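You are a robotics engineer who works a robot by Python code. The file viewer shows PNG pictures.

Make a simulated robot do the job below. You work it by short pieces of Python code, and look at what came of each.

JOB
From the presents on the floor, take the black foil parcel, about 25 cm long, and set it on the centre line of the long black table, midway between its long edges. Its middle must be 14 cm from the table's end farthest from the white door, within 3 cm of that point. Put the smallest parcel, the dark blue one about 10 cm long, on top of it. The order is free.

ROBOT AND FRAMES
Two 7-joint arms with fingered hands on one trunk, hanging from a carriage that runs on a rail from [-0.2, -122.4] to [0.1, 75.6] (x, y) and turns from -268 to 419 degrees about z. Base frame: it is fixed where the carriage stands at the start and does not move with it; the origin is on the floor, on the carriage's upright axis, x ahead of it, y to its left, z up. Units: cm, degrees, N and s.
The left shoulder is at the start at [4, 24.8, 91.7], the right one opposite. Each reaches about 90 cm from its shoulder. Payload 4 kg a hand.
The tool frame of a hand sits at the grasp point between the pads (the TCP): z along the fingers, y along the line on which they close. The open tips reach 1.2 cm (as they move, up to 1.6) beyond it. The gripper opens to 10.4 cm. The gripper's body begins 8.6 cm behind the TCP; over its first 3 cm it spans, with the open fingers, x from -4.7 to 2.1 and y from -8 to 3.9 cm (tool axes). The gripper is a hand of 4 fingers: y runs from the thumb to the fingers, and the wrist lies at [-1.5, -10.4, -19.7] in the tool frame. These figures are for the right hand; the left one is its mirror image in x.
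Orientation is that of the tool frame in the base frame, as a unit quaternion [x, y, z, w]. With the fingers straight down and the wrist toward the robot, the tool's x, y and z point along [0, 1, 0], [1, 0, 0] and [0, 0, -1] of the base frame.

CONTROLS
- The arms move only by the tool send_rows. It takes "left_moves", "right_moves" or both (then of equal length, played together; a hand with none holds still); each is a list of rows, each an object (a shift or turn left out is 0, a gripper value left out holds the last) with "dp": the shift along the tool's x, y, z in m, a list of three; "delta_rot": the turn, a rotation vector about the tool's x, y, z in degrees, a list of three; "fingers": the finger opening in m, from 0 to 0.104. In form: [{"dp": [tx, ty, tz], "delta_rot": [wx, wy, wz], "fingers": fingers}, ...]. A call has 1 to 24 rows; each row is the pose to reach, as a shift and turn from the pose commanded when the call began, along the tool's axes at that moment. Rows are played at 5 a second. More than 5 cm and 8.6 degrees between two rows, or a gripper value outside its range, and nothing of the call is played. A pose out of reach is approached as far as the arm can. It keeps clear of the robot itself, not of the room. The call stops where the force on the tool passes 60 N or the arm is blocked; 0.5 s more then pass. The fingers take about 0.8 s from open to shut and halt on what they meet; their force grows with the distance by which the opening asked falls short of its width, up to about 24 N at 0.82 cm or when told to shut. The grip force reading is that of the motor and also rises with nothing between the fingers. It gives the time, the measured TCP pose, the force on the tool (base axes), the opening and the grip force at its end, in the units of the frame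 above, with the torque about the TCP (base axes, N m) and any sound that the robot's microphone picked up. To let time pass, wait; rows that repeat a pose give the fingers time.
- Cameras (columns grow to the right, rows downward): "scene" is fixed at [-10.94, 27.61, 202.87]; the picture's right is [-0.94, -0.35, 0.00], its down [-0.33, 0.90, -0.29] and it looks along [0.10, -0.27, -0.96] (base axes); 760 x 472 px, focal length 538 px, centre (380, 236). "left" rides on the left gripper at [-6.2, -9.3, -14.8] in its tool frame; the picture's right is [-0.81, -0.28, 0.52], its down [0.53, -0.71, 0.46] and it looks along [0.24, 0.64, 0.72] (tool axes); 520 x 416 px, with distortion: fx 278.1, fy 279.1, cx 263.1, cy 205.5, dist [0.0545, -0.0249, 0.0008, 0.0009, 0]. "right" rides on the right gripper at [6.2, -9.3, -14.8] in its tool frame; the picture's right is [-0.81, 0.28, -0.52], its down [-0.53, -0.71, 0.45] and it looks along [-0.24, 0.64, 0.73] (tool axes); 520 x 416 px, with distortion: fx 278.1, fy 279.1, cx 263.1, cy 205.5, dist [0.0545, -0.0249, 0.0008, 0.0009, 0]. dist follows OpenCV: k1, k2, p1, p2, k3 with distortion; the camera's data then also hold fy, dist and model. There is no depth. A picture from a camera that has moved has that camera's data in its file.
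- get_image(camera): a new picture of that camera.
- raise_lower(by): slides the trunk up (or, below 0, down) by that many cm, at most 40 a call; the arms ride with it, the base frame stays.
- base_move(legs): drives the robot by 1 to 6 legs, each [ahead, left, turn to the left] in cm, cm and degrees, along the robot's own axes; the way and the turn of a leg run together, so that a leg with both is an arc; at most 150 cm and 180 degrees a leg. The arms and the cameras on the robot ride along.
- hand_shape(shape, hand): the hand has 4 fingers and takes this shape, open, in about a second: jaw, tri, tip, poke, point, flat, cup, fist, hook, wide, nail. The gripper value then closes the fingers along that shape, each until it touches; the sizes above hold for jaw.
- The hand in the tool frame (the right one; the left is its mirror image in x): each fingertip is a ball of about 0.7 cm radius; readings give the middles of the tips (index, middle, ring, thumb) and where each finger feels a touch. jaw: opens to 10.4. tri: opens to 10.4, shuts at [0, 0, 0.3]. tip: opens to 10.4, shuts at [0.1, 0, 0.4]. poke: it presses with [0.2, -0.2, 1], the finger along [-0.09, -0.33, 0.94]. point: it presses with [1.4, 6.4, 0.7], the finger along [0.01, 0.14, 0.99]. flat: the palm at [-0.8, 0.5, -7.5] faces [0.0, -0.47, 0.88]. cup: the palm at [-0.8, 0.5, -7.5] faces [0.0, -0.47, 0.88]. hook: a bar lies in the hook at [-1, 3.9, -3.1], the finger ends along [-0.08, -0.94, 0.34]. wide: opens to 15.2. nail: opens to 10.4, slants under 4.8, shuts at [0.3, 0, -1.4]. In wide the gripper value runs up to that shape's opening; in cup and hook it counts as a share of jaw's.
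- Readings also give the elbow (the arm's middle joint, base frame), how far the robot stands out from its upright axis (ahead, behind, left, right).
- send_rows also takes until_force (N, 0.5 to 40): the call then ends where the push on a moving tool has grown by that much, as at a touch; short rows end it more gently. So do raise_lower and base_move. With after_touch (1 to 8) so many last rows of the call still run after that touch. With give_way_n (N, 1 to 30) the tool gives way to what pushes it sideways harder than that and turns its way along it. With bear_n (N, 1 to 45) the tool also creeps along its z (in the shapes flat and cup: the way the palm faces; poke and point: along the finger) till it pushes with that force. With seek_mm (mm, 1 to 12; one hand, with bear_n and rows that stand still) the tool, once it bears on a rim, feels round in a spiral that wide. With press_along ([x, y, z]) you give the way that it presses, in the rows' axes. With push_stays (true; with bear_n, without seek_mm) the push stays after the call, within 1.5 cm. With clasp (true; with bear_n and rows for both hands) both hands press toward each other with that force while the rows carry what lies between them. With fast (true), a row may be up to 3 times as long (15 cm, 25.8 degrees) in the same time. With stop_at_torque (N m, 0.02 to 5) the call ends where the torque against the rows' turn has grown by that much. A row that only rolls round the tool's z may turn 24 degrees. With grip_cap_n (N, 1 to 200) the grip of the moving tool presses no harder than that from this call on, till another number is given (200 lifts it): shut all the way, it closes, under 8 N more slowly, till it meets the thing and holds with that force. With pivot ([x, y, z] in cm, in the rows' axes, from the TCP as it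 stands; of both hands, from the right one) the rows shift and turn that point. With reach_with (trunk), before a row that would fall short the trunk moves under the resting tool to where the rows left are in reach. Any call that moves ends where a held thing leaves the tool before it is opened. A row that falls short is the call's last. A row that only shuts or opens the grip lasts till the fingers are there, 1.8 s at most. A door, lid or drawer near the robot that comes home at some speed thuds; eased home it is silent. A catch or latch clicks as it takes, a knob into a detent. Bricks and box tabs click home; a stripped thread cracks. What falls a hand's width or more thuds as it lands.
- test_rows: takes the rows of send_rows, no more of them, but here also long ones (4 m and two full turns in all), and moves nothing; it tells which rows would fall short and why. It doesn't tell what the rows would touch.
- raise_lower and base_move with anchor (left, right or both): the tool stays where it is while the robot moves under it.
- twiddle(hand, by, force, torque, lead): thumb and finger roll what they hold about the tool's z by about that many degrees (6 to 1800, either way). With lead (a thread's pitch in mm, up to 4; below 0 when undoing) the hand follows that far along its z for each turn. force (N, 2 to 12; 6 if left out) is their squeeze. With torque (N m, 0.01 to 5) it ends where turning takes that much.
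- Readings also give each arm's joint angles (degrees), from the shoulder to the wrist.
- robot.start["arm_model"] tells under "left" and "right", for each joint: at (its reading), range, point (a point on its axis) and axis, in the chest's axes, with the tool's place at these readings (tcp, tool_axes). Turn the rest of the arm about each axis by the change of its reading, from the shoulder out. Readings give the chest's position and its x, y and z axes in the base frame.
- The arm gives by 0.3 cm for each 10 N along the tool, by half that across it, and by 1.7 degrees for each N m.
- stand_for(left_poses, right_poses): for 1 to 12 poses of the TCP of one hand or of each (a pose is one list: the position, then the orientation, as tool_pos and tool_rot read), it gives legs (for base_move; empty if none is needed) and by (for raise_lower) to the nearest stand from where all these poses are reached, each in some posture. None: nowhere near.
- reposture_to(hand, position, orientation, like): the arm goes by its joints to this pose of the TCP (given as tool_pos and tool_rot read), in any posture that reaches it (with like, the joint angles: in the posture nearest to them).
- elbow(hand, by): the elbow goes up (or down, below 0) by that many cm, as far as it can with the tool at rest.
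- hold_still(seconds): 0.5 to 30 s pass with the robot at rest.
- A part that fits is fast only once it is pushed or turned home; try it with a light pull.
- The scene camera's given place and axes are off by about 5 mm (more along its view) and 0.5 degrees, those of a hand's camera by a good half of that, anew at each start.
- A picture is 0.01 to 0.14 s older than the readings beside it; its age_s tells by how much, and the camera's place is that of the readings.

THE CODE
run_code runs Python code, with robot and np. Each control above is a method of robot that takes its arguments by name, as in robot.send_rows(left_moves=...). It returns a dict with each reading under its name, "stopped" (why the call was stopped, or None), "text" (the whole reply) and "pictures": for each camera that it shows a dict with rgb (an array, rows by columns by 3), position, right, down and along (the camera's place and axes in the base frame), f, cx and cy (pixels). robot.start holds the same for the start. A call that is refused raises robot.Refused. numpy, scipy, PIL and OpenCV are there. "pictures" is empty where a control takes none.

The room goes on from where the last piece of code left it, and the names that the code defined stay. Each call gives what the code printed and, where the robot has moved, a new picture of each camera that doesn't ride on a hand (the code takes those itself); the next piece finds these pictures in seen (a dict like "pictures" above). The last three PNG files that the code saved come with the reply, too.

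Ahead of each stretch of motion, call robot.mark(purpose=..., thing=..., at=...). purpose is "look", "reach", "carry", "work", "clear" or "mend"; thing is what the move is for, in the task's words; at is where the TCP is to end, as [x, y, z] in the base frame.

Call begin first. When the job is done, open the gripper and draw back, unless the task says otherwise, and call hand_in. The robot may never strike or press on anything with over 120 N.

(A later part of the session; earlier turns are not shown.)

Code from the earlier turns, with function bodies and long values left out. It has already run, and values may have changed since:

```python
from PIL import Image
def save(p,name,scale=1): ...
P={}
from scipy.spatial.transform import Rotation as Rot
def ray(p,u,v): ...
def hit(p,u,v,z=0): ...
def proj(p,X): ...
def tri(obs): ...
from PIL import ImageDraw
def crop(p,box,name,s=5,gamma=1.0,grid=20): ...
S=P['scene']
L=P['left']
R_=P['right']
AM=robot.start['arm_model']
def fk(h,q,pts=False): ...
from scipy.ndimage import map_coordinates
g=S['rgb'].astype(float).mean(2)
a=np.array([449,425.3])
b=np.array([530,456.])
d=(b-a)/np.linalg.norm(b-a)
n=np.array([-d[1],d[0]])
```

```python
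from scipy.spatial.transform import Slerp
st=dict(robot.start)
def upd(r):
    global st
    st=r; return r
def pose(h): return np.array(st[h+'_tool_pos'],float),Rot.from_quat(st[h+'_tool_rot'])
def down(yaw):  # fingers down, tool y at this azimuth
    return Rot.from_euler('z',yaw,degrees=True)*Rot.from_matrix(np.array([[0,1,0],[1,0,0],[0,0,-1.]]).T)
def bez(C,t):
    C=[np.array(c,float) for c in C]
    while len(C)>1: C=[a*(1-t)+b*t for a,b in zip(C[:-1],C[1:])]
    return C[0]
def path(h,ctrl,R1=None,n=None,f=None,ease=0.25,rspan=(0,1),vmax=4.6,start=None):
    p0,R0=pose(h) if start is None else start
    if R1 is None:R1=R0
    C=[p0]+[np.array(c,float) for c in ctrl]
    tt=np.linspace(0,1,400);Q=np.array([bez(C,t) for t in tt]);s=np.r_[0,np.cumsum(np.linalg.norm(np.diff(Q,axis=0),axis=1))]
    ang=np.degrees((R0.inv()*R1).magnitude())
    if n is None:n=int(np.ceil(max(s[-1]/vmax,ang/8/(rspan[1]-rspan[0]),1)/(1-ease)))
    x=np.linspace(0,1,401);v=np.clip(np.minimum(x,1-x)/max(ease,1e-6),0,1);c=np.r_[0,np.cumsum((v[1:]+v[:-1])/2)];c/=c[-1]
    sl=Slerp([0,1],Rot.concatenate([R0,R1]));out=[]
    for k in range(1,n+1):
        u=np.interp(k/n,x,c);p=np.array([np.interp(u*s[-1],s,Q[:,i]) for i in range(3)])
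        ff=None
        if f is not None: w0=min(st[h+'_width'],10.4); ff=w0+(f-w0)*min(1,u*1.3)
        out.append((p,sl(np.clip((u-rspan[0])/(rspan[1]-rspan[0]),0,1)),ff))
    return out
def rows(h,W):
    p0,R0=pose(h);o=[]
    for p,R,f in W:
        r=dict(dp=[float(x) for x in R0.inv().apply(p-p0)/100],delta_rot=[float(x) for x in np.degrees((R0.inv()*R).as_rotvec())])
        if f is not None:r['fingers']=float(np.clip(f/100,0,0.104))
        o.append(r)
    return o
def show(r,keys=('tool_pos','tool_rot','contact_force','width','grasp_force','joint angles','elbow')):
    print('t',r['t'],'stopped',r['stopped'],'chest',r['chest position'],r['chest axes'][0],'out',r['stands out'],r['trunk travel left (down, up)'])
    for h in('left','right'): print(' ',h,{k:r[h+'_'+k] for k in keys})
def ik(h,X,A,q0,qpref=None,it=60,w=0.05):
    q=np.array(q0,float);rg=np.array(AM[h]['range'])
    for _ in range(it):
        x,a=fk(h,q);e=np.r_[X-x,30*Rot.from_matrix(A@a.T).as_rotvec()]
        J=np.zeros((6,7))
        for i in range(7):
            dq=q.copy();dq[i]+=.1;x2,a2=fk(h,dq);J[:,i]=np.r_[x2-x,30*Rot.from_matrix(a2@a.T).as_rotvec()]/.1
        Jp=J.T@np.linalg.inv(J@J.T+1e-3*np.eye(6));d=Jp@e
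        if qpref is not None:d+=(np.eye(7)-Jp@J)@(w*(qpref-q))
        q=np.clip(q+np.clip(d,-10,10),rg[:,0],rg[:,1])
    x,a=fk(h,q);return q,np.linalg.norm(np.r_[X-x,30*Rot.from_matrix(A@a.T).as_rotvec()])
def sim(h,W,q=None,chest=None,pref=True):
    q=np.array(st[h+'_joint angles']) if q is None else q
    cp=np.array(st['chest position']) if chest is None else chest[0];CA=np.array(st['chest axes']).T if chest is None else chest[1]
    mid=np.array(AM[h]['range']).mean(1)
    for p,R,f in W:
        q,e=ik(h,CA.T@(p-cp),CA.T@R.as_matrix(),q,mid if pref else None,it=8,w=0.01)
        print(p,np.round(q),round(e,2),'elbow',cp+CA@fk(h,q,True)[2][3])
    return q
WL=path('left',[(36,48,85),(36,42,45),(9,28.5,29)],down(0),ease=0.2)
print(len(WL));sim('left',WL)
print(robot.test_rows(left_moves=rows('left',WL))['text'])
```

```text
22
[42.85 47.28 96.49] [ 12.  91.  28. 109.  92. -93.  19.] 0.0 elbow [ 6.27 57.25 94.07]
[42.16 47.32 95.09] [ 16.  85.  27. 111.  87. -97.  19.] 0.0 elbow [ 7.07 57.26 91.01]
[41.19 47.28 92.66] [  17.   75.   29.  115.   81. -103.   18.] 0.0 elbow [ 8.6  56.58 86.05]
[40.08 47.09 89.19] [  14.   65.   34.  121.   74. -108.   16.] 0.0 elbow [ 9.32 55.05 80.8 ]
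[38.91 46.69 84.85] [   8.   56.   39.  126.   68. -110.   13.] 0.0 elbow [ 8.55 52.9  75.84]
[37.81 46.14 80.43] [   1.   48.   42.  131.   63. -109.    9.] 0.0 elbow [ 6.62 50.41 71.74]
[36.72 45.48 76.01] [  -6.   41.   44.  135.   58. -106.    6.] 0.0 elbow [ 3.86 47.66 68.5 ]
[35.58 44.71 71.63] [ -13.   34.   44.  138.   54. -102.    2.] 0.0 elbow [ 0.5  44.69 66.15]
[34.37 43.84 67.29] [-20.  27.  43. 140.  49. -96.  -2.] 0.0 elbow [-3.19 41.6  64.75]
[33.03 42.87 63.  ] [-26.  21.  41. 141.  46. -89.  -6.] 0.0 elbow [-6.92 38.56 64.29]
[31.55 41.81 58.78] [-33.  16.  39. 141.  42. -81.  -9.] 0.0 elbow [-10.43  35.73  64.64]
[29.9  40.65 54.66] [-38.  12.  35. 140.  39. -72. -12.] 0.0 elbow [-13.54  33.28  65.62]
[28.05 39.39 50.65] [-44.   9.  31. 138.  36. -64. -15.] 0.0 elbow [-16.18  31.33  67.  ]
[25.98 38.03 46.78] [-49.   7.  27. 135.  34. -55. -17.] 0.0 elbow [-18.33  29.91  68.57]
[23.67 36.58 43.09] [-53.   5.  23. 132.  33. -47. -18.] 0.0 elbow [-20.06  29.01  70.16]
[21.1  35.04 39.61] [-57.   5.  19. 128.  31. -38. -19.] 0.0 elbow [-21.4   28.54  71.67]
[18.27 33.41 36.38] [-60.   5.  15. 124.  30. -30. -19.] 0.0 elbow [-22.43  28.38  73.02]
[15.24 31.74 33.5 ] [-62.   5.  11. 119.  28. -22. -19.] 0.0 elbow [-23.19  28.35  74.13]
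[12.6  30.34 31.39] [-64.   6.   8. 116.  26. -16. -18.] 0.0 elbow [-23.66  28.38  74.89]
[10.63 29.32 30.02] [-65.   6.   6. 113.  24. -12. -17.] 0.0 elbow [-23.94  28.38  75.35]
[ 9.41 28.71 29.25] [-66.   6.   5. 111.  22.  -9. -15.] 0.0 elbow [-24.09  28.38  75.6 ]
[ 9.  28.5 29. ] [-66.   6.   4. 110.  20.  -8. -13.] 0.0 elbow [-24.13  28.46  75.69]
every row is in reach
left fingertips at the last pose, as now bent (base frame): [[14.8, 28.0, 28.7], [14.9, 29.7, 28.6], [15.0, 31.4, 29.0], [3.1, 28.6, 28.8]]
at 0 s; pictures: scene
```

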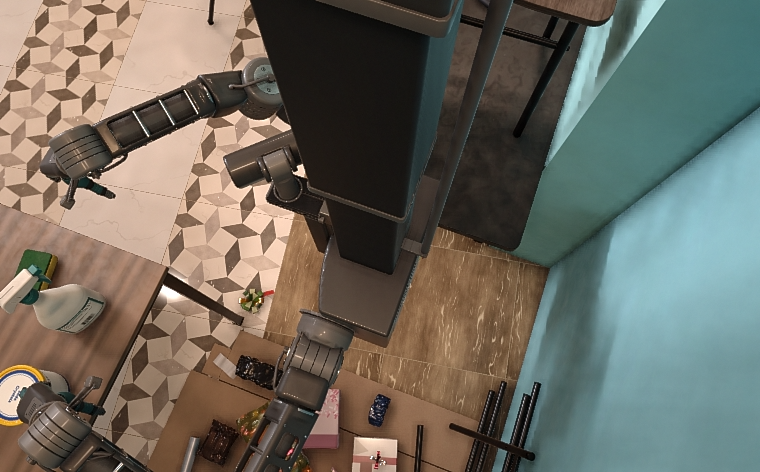

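```python
crop(L,(80,330,300,416),'a.png',6,0.5)
for uv in [(254,408),(190,413),(215,350),(222,405),(263,378)]:
    print(uv,[hit(L,*uv,z) for z in (0,30,50,70,90)])
print('wall corner',hit(L,162,104,0),hit(L,162,104,72))
```

```text
(254, 408) [array([ 49.92, 111.53,   0.  ]), array([45.58, 92.65, 30.  ]), array([42.69, 80.05, 50.  ]), array([39.8 , 67.46, 70.  ]), array([36.91, 54.87, 90.  ])]
(190, 413) [array([ 58.  , 142.99,   0.  ]), array([ 51.5 , 115.66,  30.  ]), array([47.16, 97.44, 50.  ]), array([42.83, 79.22, 70.  ]), array([38.49, 61.01, 90.  ])]
(215, 350) [array([ 76.14, 125.39,   0.  ]), array([ 64.77, 102.78,  30.  ]), array([57.19, 87.71, 50.  ]), array([49.61, 72.64, 70.  ]), array([42.03, 57.57, 90.  ])]
(222, 405) [array([ 55.44, 126.01,   0.  ]), array([ 49.62, 103.24,  30.  ]), array([45.75, 88.06, 50.  ]), array([41.87, 72.88, 70.  ]), array([37.99, 57.69, 90.  ])]
(263, 378) [array([ 57.57, 104.65,   0.  ]), array([51.18, 87.61, 30.  ]), array([46.92, 76.25, 50.  ]), array([42.66, 64.89, 70.  ]), array([38.4 , 53.53, 90.  ])]
wall corner [332.63 143.11   0.  ] [140.17  77.45  72.  ]
at 0 s; pictures: a.png
```

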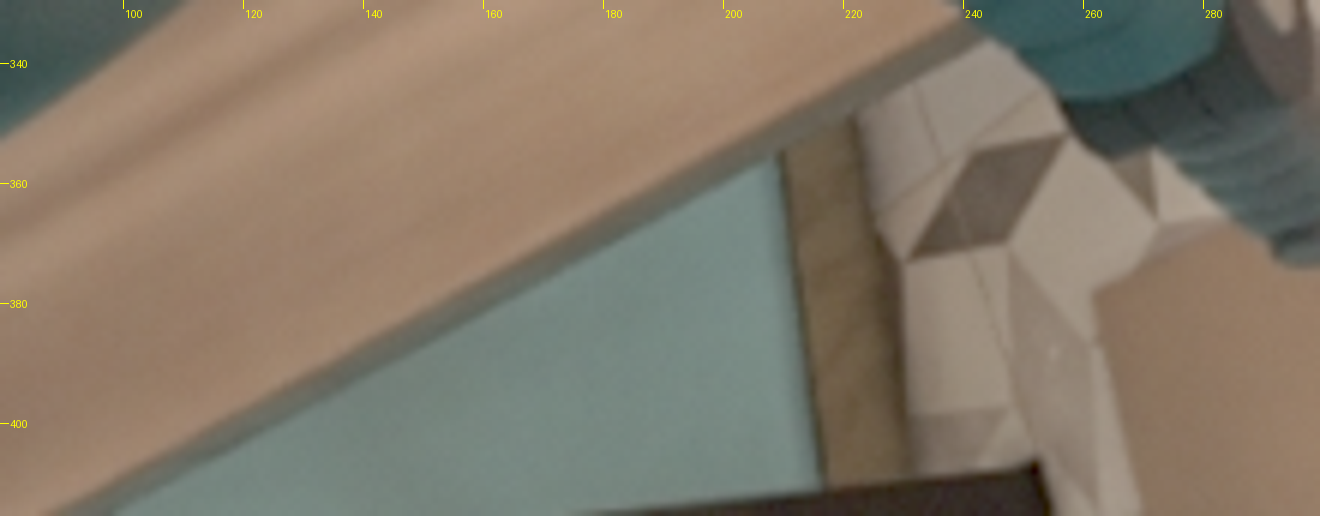

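```python
CAM={'left':(np.array([-6.2,-9.3,-14.8]),),'right':(np.array([6.2,-9.3,-14.8]),)}
def camrel(h,p,pos,R):
    return dict(position=R.inv().apply(p['position']-pos),right=R.inv().apply(p['right']),down=R.inv().apply(p['down']),along=R.inv().apply(p['along']))
CR={h:camrel(h,P[h],*pose(h)) for h in('left','right')}
def vcam(h,pos,R):
    p=dict(P[h]);c=CR[h];p['position']=np.array(pos)+R.apply(c['position'])
    for k in('right','down','along'):p[k]=R.apply(c[k])
    return p
def box(c,l,w,yaw,z):
    u=np.array([np.cos(np.radians(yaw)),np.sin(np.radians(yaw)),0]);v=np.array([-u[1],u[0],0]);c=np.array([c[0],c[1],z])
    return [c+a*l/2*u+b*w/2*v for a,b in((1,1),(1,-1),(-1,-1),(-1,1),(1,1))]
im=Image.fromarray(L['rgb']).resize((1040,832));d=ImageDraw.Draw(im)
for (pos,col) in (((28.5,34,28),'red'),((28.5,40,24),'yellow'),((33,40,28),'cyan'),((28.5,34,15),'white')):
    p=vcam('left',pos,down(-90));d.line([tuple(2*proj(p,x)) for x in box((28.5,34),25,7,0,5)],fill=col,width=2)
im.save('a.png')
im=Image.fromarray(R_['rgb']).resize((1040,832));d=ImageDraw.Draw(im)
for (pos,col) in (((-12,31,24),'red'),((-12,31,14),'white')):
    p=vcam('right',pos,down(0));d.line([tuple(2*proj(p,x)) for x in box((-12,31),10,5,90,4)],fill=col,width=2)
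im.save('b.png')
```

```text
at 0 s; pictures: a.png, b.png
```

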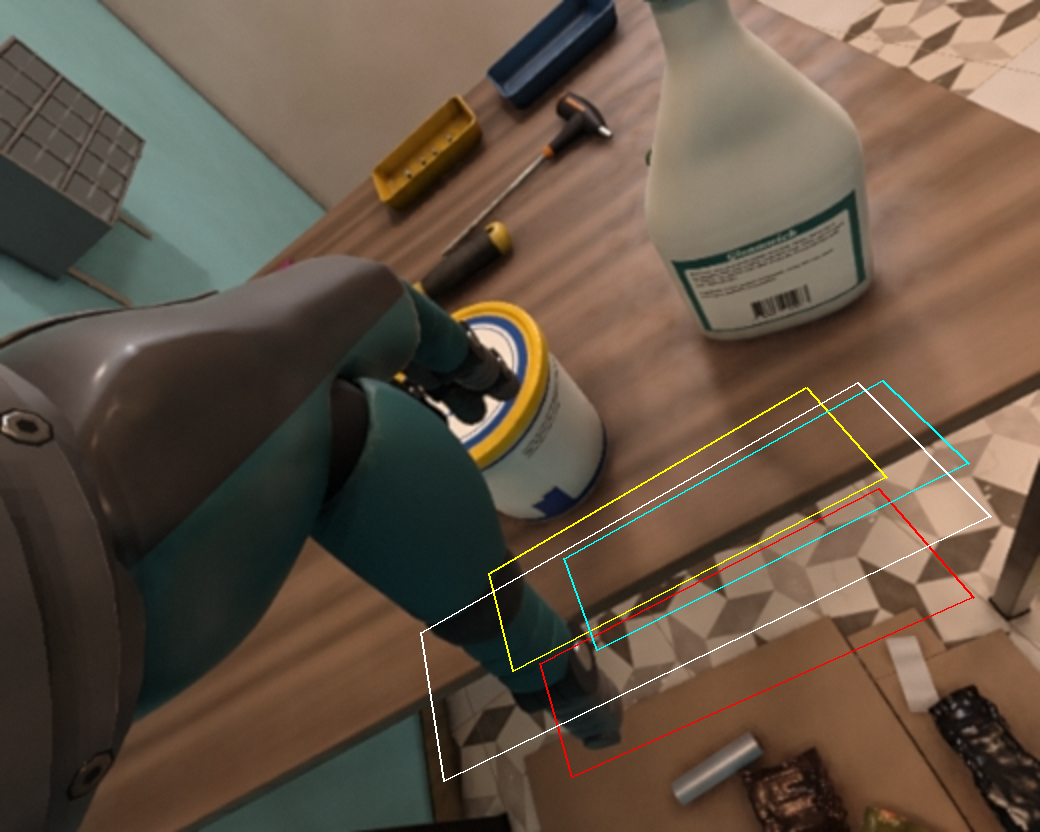

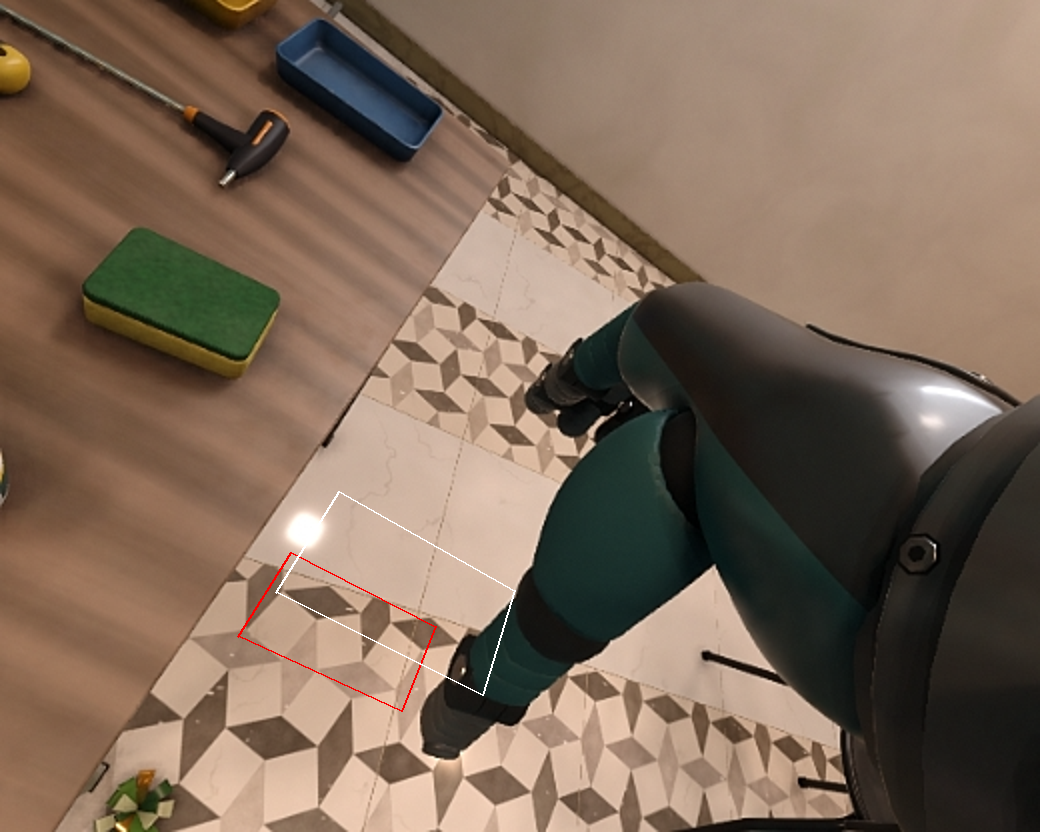

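```python
WL=path('left',[(35,48,84),(35,42,48),(18.5,26,26)],down(-15),ease=0.2)
t=robot.test_rows(left_moves=rows('left',WL));print(len(WL),t['text'])
if 'every row is in reach' in t['text']:
    robot.mark(purpose='reach',thing='black foil parcel',at=[28.5,34,4])
    show(upd(robot.send_rows(left_moves=rows('left',WL))))
    L1=robot.get_image(camera='left')['pictures']['left'];save(L1,'a.png',2)
```

```text
22 every row is in reach
left fingertips at the last pose, as now bent (base frame): [[24.0, 24.0, 25.7], [24.5, 25.6, 25.6], [25.1, 27.2, 26.0], [12.8, 27.6, 25.8]]
t 4.9 stopped None chest [0.01, 0.02, 91.7] [1.0, 0.0, 0.0001] out [66.7, 25.4, 37.5, 30.7] [-3.9, 72.4]
  left {'tool_pos': [18.49, 26.04, 26.03], 'tool_rot': [0.793, 0.609, 0.0, -0.002], 'contact_force': [-0.1, 0.8, 0.0], 'width': 10.35, 'grasp_force': 0.1, 'joint angles': [-49.0, 12.1, -0.7, 103.9, 28.5, -19.2, -27.0], 'elbow': [-17.59, 31.44, 68.28]}
  right {'tool_pos': [58.95, 9.25, 102.01], 'tool_rot': [0.707, 0.707, 0.0, -0.001], 'contact_force': [0.0, 0.0, 0.3], 'width': 10.37, 'grasp_force': 0.1, 'joint angles': [120.4, -3.0, -83.5, 54.5, -99.3, 91.7, -123.0], 'elbow': [31.83, -20.1, 108.45]}
at 5 s; pictures: scene, a.png
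```

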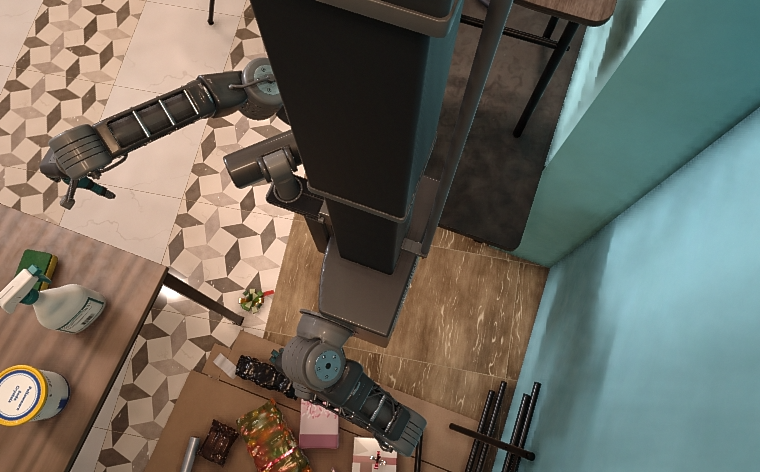

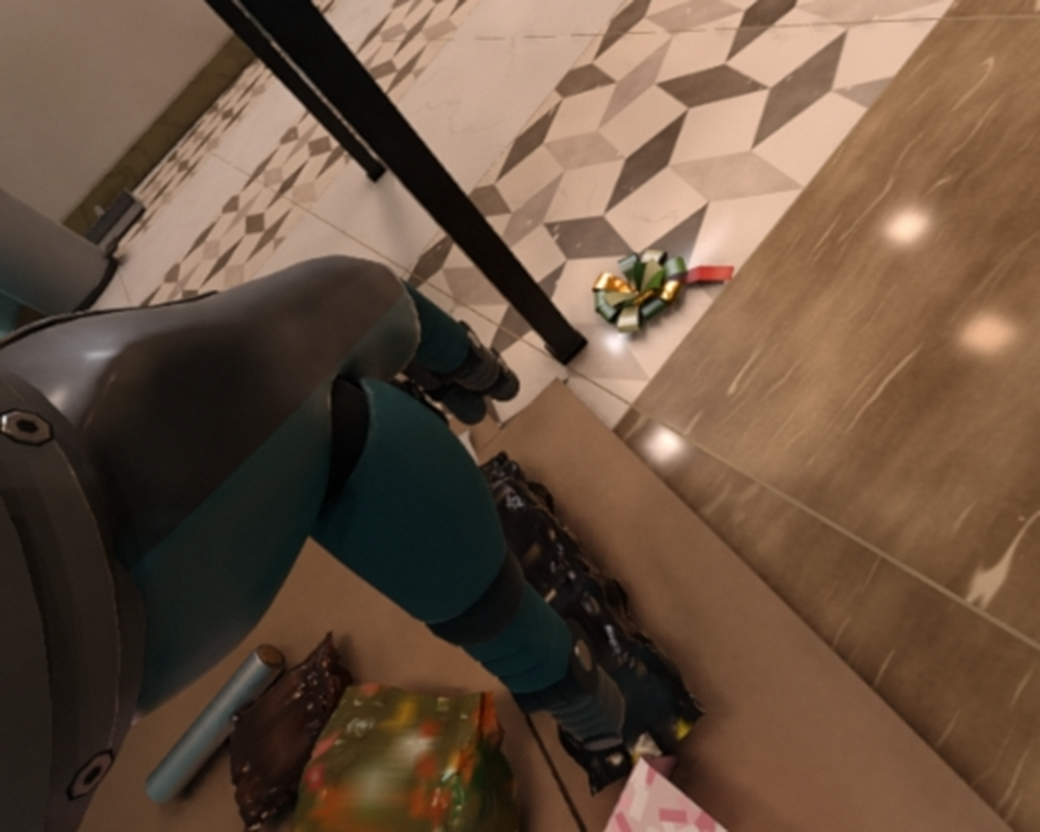

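```python
S1=seen['scene']
robot.mark(purpose='reach',thing='black foil parcel',at=[29.9,35.8,26])
r=upd(robot.base_move(legs=[[-30.8,40.1,-75]]));show(r);print(r['text'][:400])
L2=robot.get_image(camera='left')['pictures']['left'];save(L2,'a.png',2)
R2=robot.get_image(camera='right')['pictures']['right'];save(R2,'b.png',2)
S2=robot.get_image(camera='scene')['pictures']['scene'];save(S2,'c.png',2)
print(S2['position'],S2['along'])
```

```text
t 9.0 stopped None chest [-0.05, 47.59, 91.74] [0.2532, -0.9674, -0.0003] out [66.6, 25.5, 37.4, 30.8] [-3.9, 72.4]
  left {'tool_pos': [29.91, 36.12, 25.87], 'tool_rot': [1.0, -0.002, 0.001, -0.002], 'contact_force': [0.4, -0.1, -0.5], 'width': 10.35, 'grasp_force': 0.0, 'joint angles': [-49.1, 12.2, -0.7, 103.9, 28.5, -19.2, -27.0], 'elbow': [25.98, 72.99, 68.42]}
  right {'tool_pos': [23.87, -7.23, 102.14], 'tool_rot': [0.992, 0.128, 0.0, 0.0], 'contact_force': [0.7, -0.1, 0.1], 'width': 10.37, 'grasp_force': 0.1, 'joint angles': [120.4, -3.0, -83.5, 54.5, -99.3, 91.7, -123.0], 'elbow': [-11.52, 11.6, 108.29]}
t: 9.0
left_tool_pos: [29.91, 36.12, 25.87]
left_tool_rot: [1.0, -0.002, 0.001, -0.002]
left_contact_force: [0.4, -0.1, -0.5]
left_moment: [-0.01, 0.01, 0.04]
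left_width: 10.35
left_grasp_force: 0.0
left_shape: jaw
left_fingertips: [[-0.66, 5.79, 0.26], [1.06, 5.91, 0.36], [2.81, 6.01, 0.05], [0.01, -5.91, 0.19]]
left_joint angles: [-49.1, 12.2, -0.7, 103.9, 28.5, -19.2, -27.0]
left_elbow: [25.98,
[-10.94  27.61 202.87] [ 0.1  -0.27 -0.96]
at 9 s; pictures: scene, a.png, b.png, c.png
```

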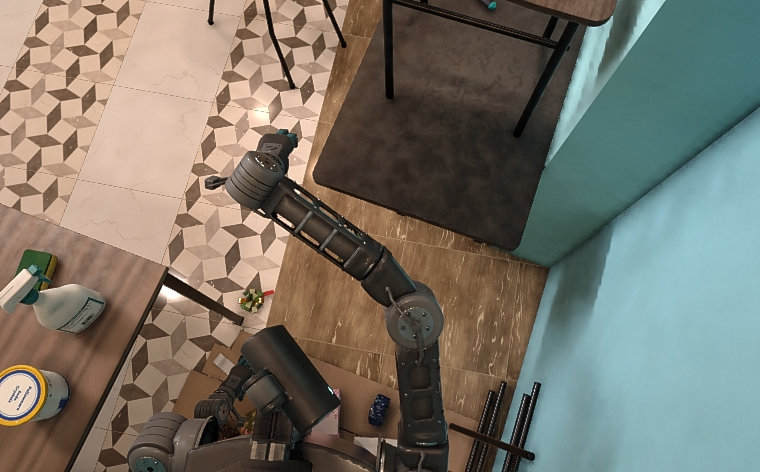

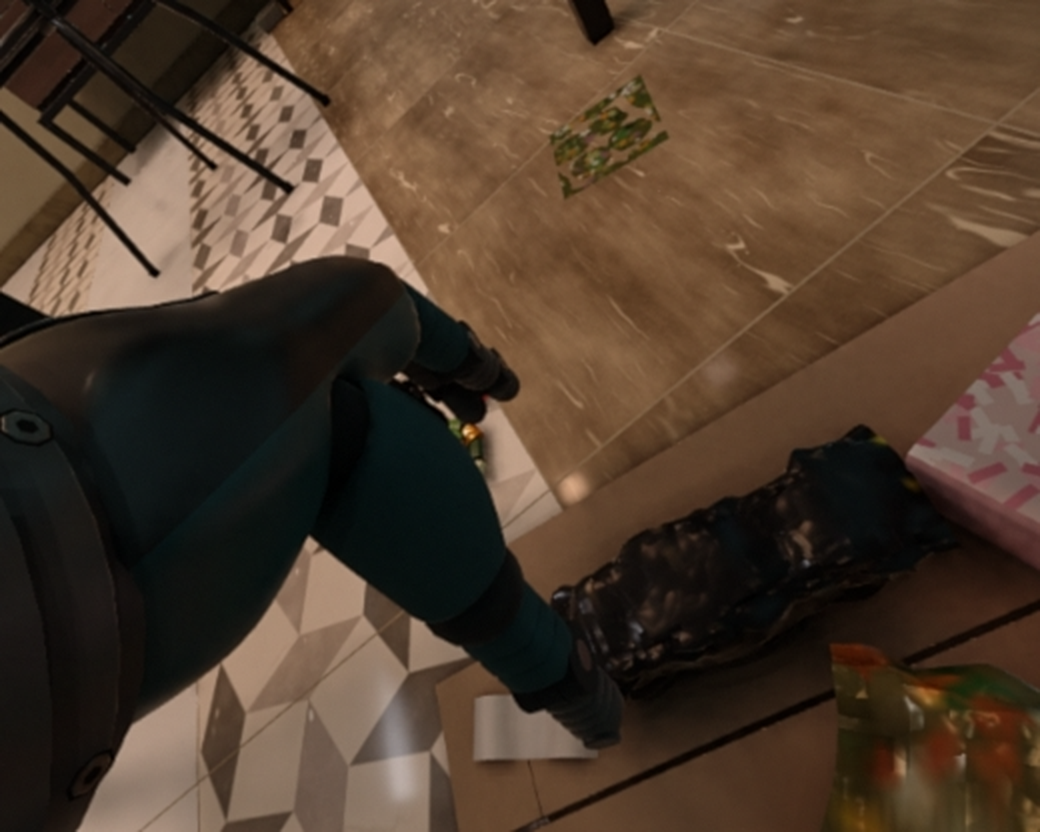

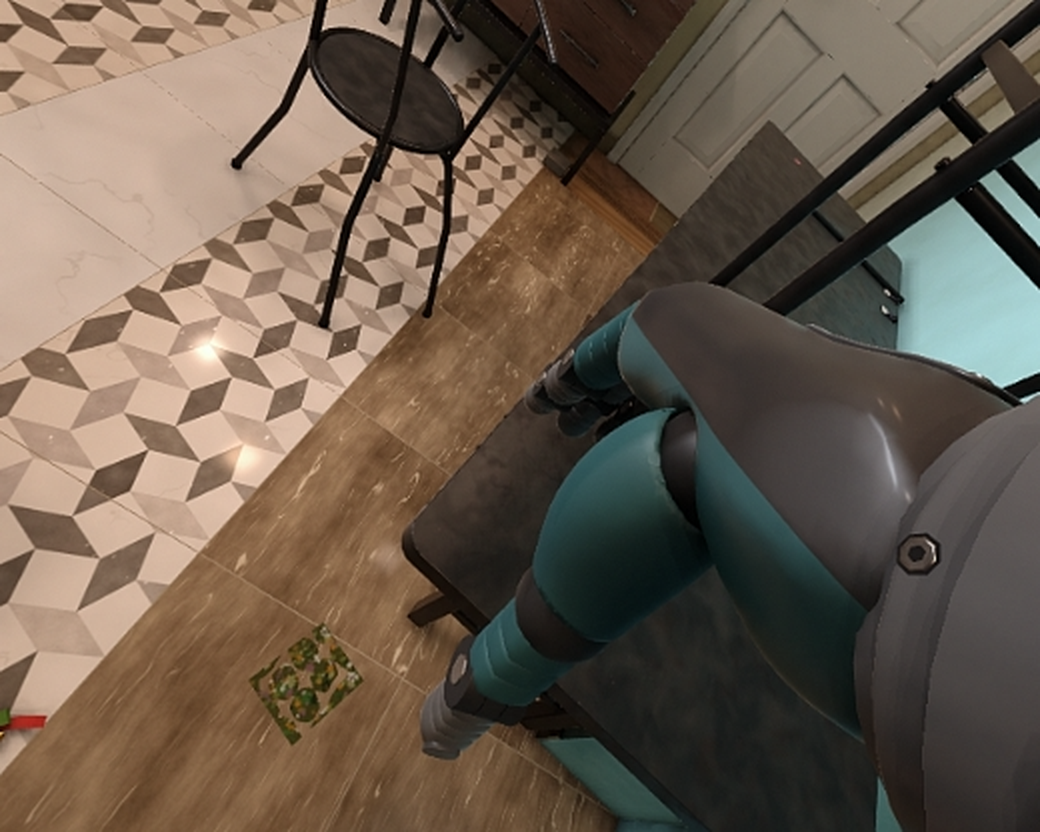

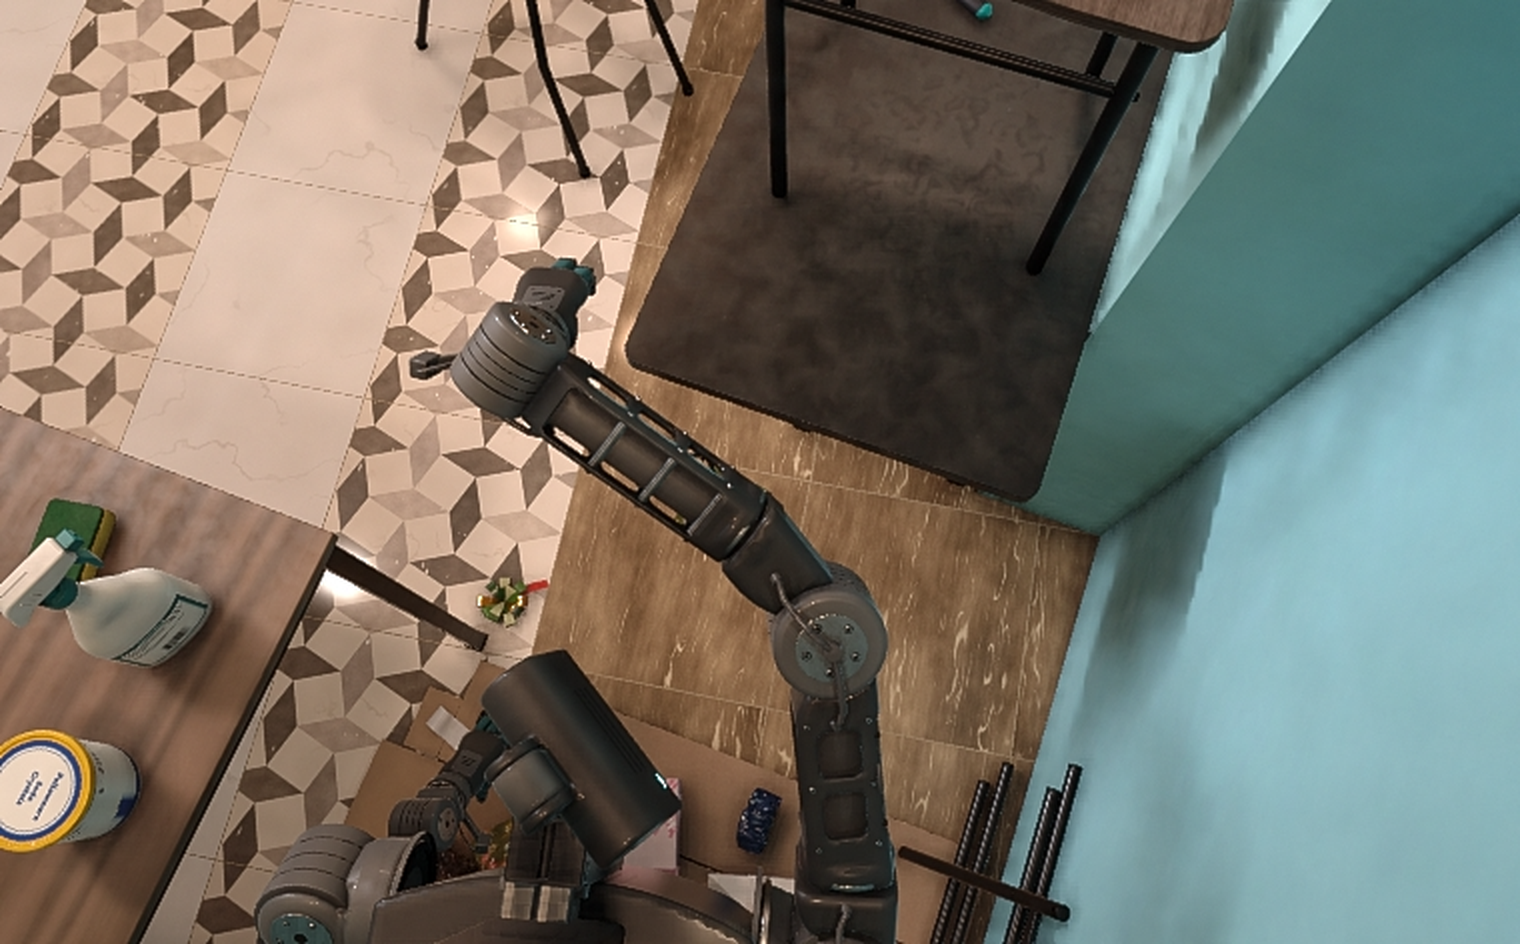

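```python
crop(S2,(295,70,560,270),'a.png',5,0.6)
crop(R2,(180,180,400,416),'b.png',5,0.6)
crop(L2,(250,190,520,380),'c.png',5,0.55)
```

```text
at 9 s; pictures: a.png, b.png, c.png
```

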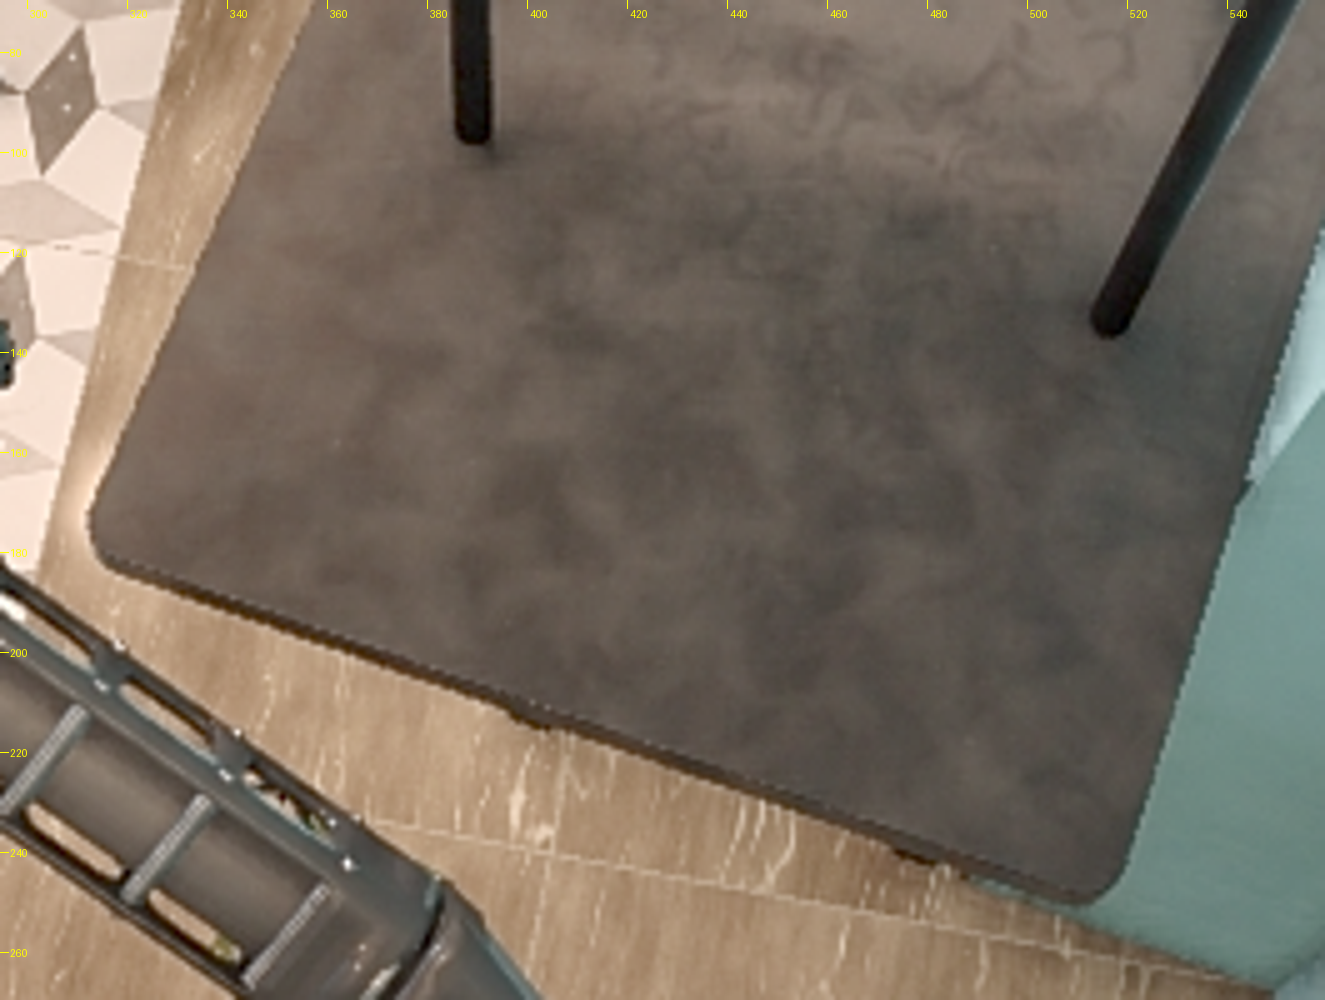

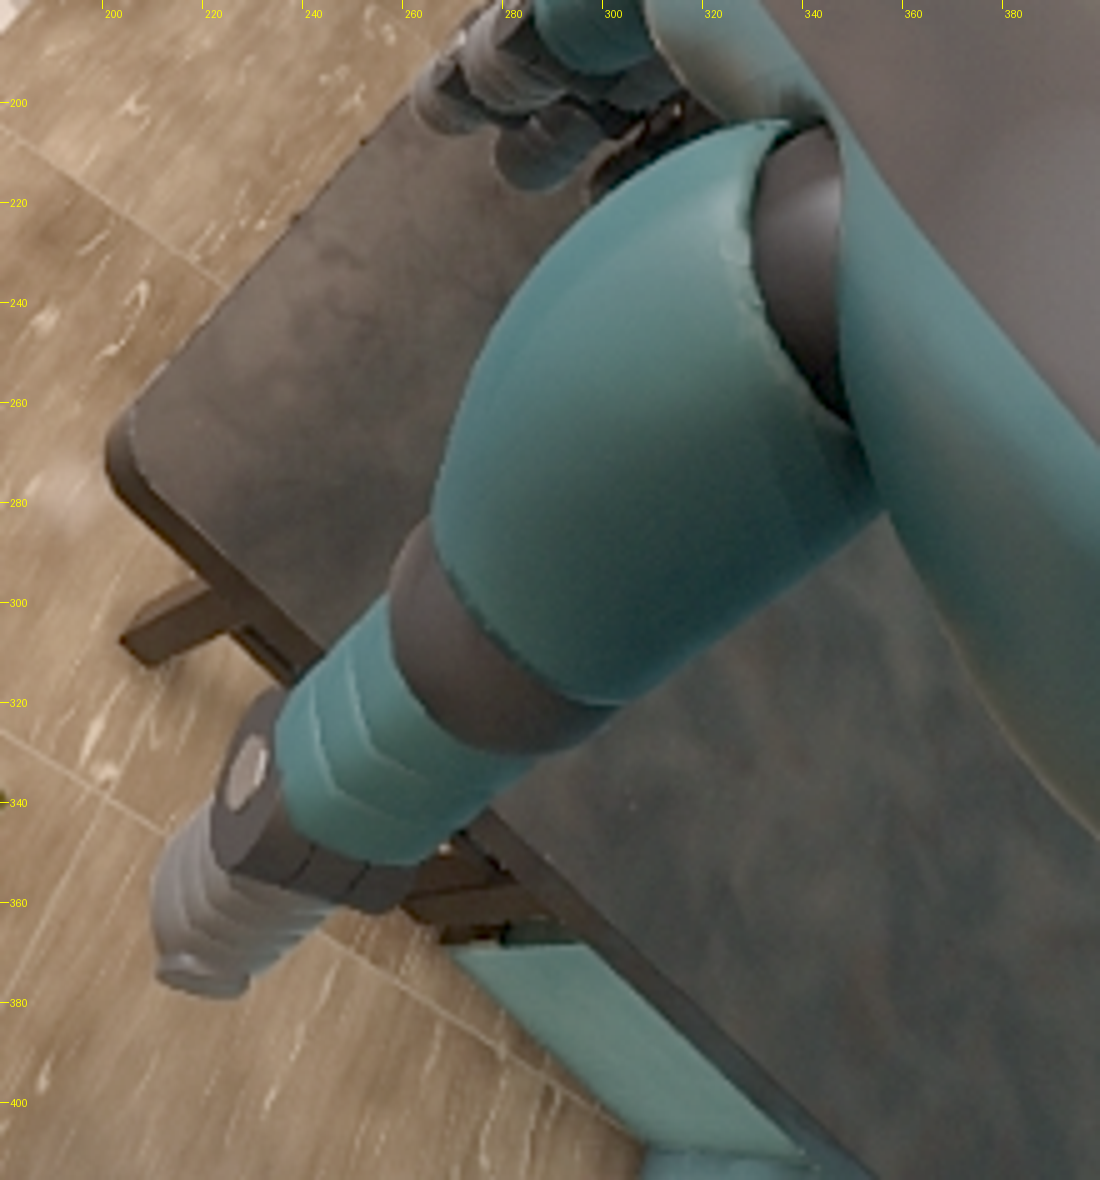

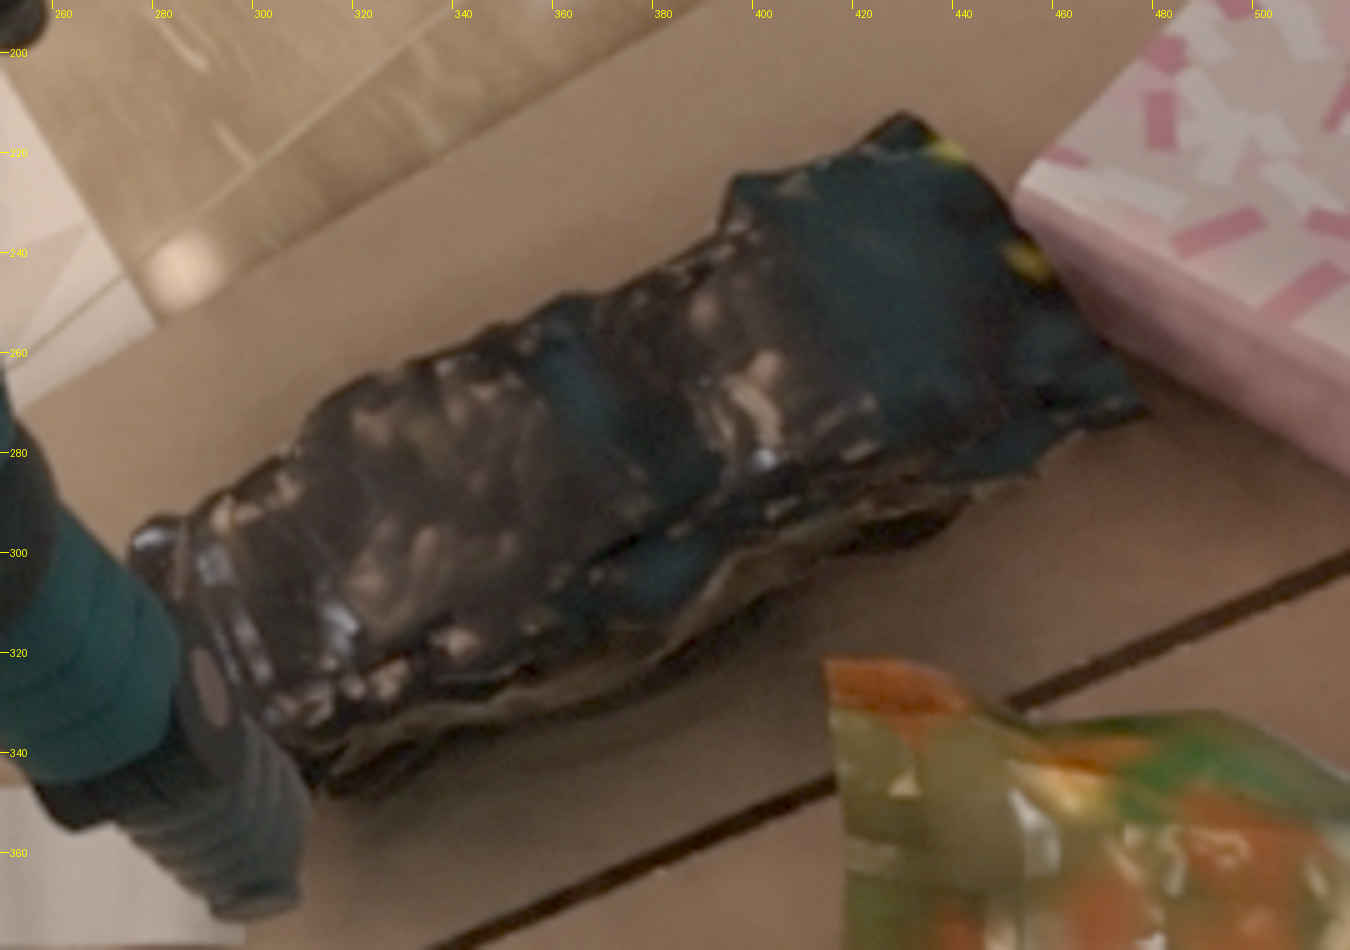

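```python
crop(L1,(210,200,400,416),'a.png',5,0.55)
crop(R2,(300,20,520,220),'b.png',5,0.6)
crop(S1,(200,330,400,450),'c.png',7,0.7)
```

```text
at 9 s; pictures: a.png, b.png, c.png
```

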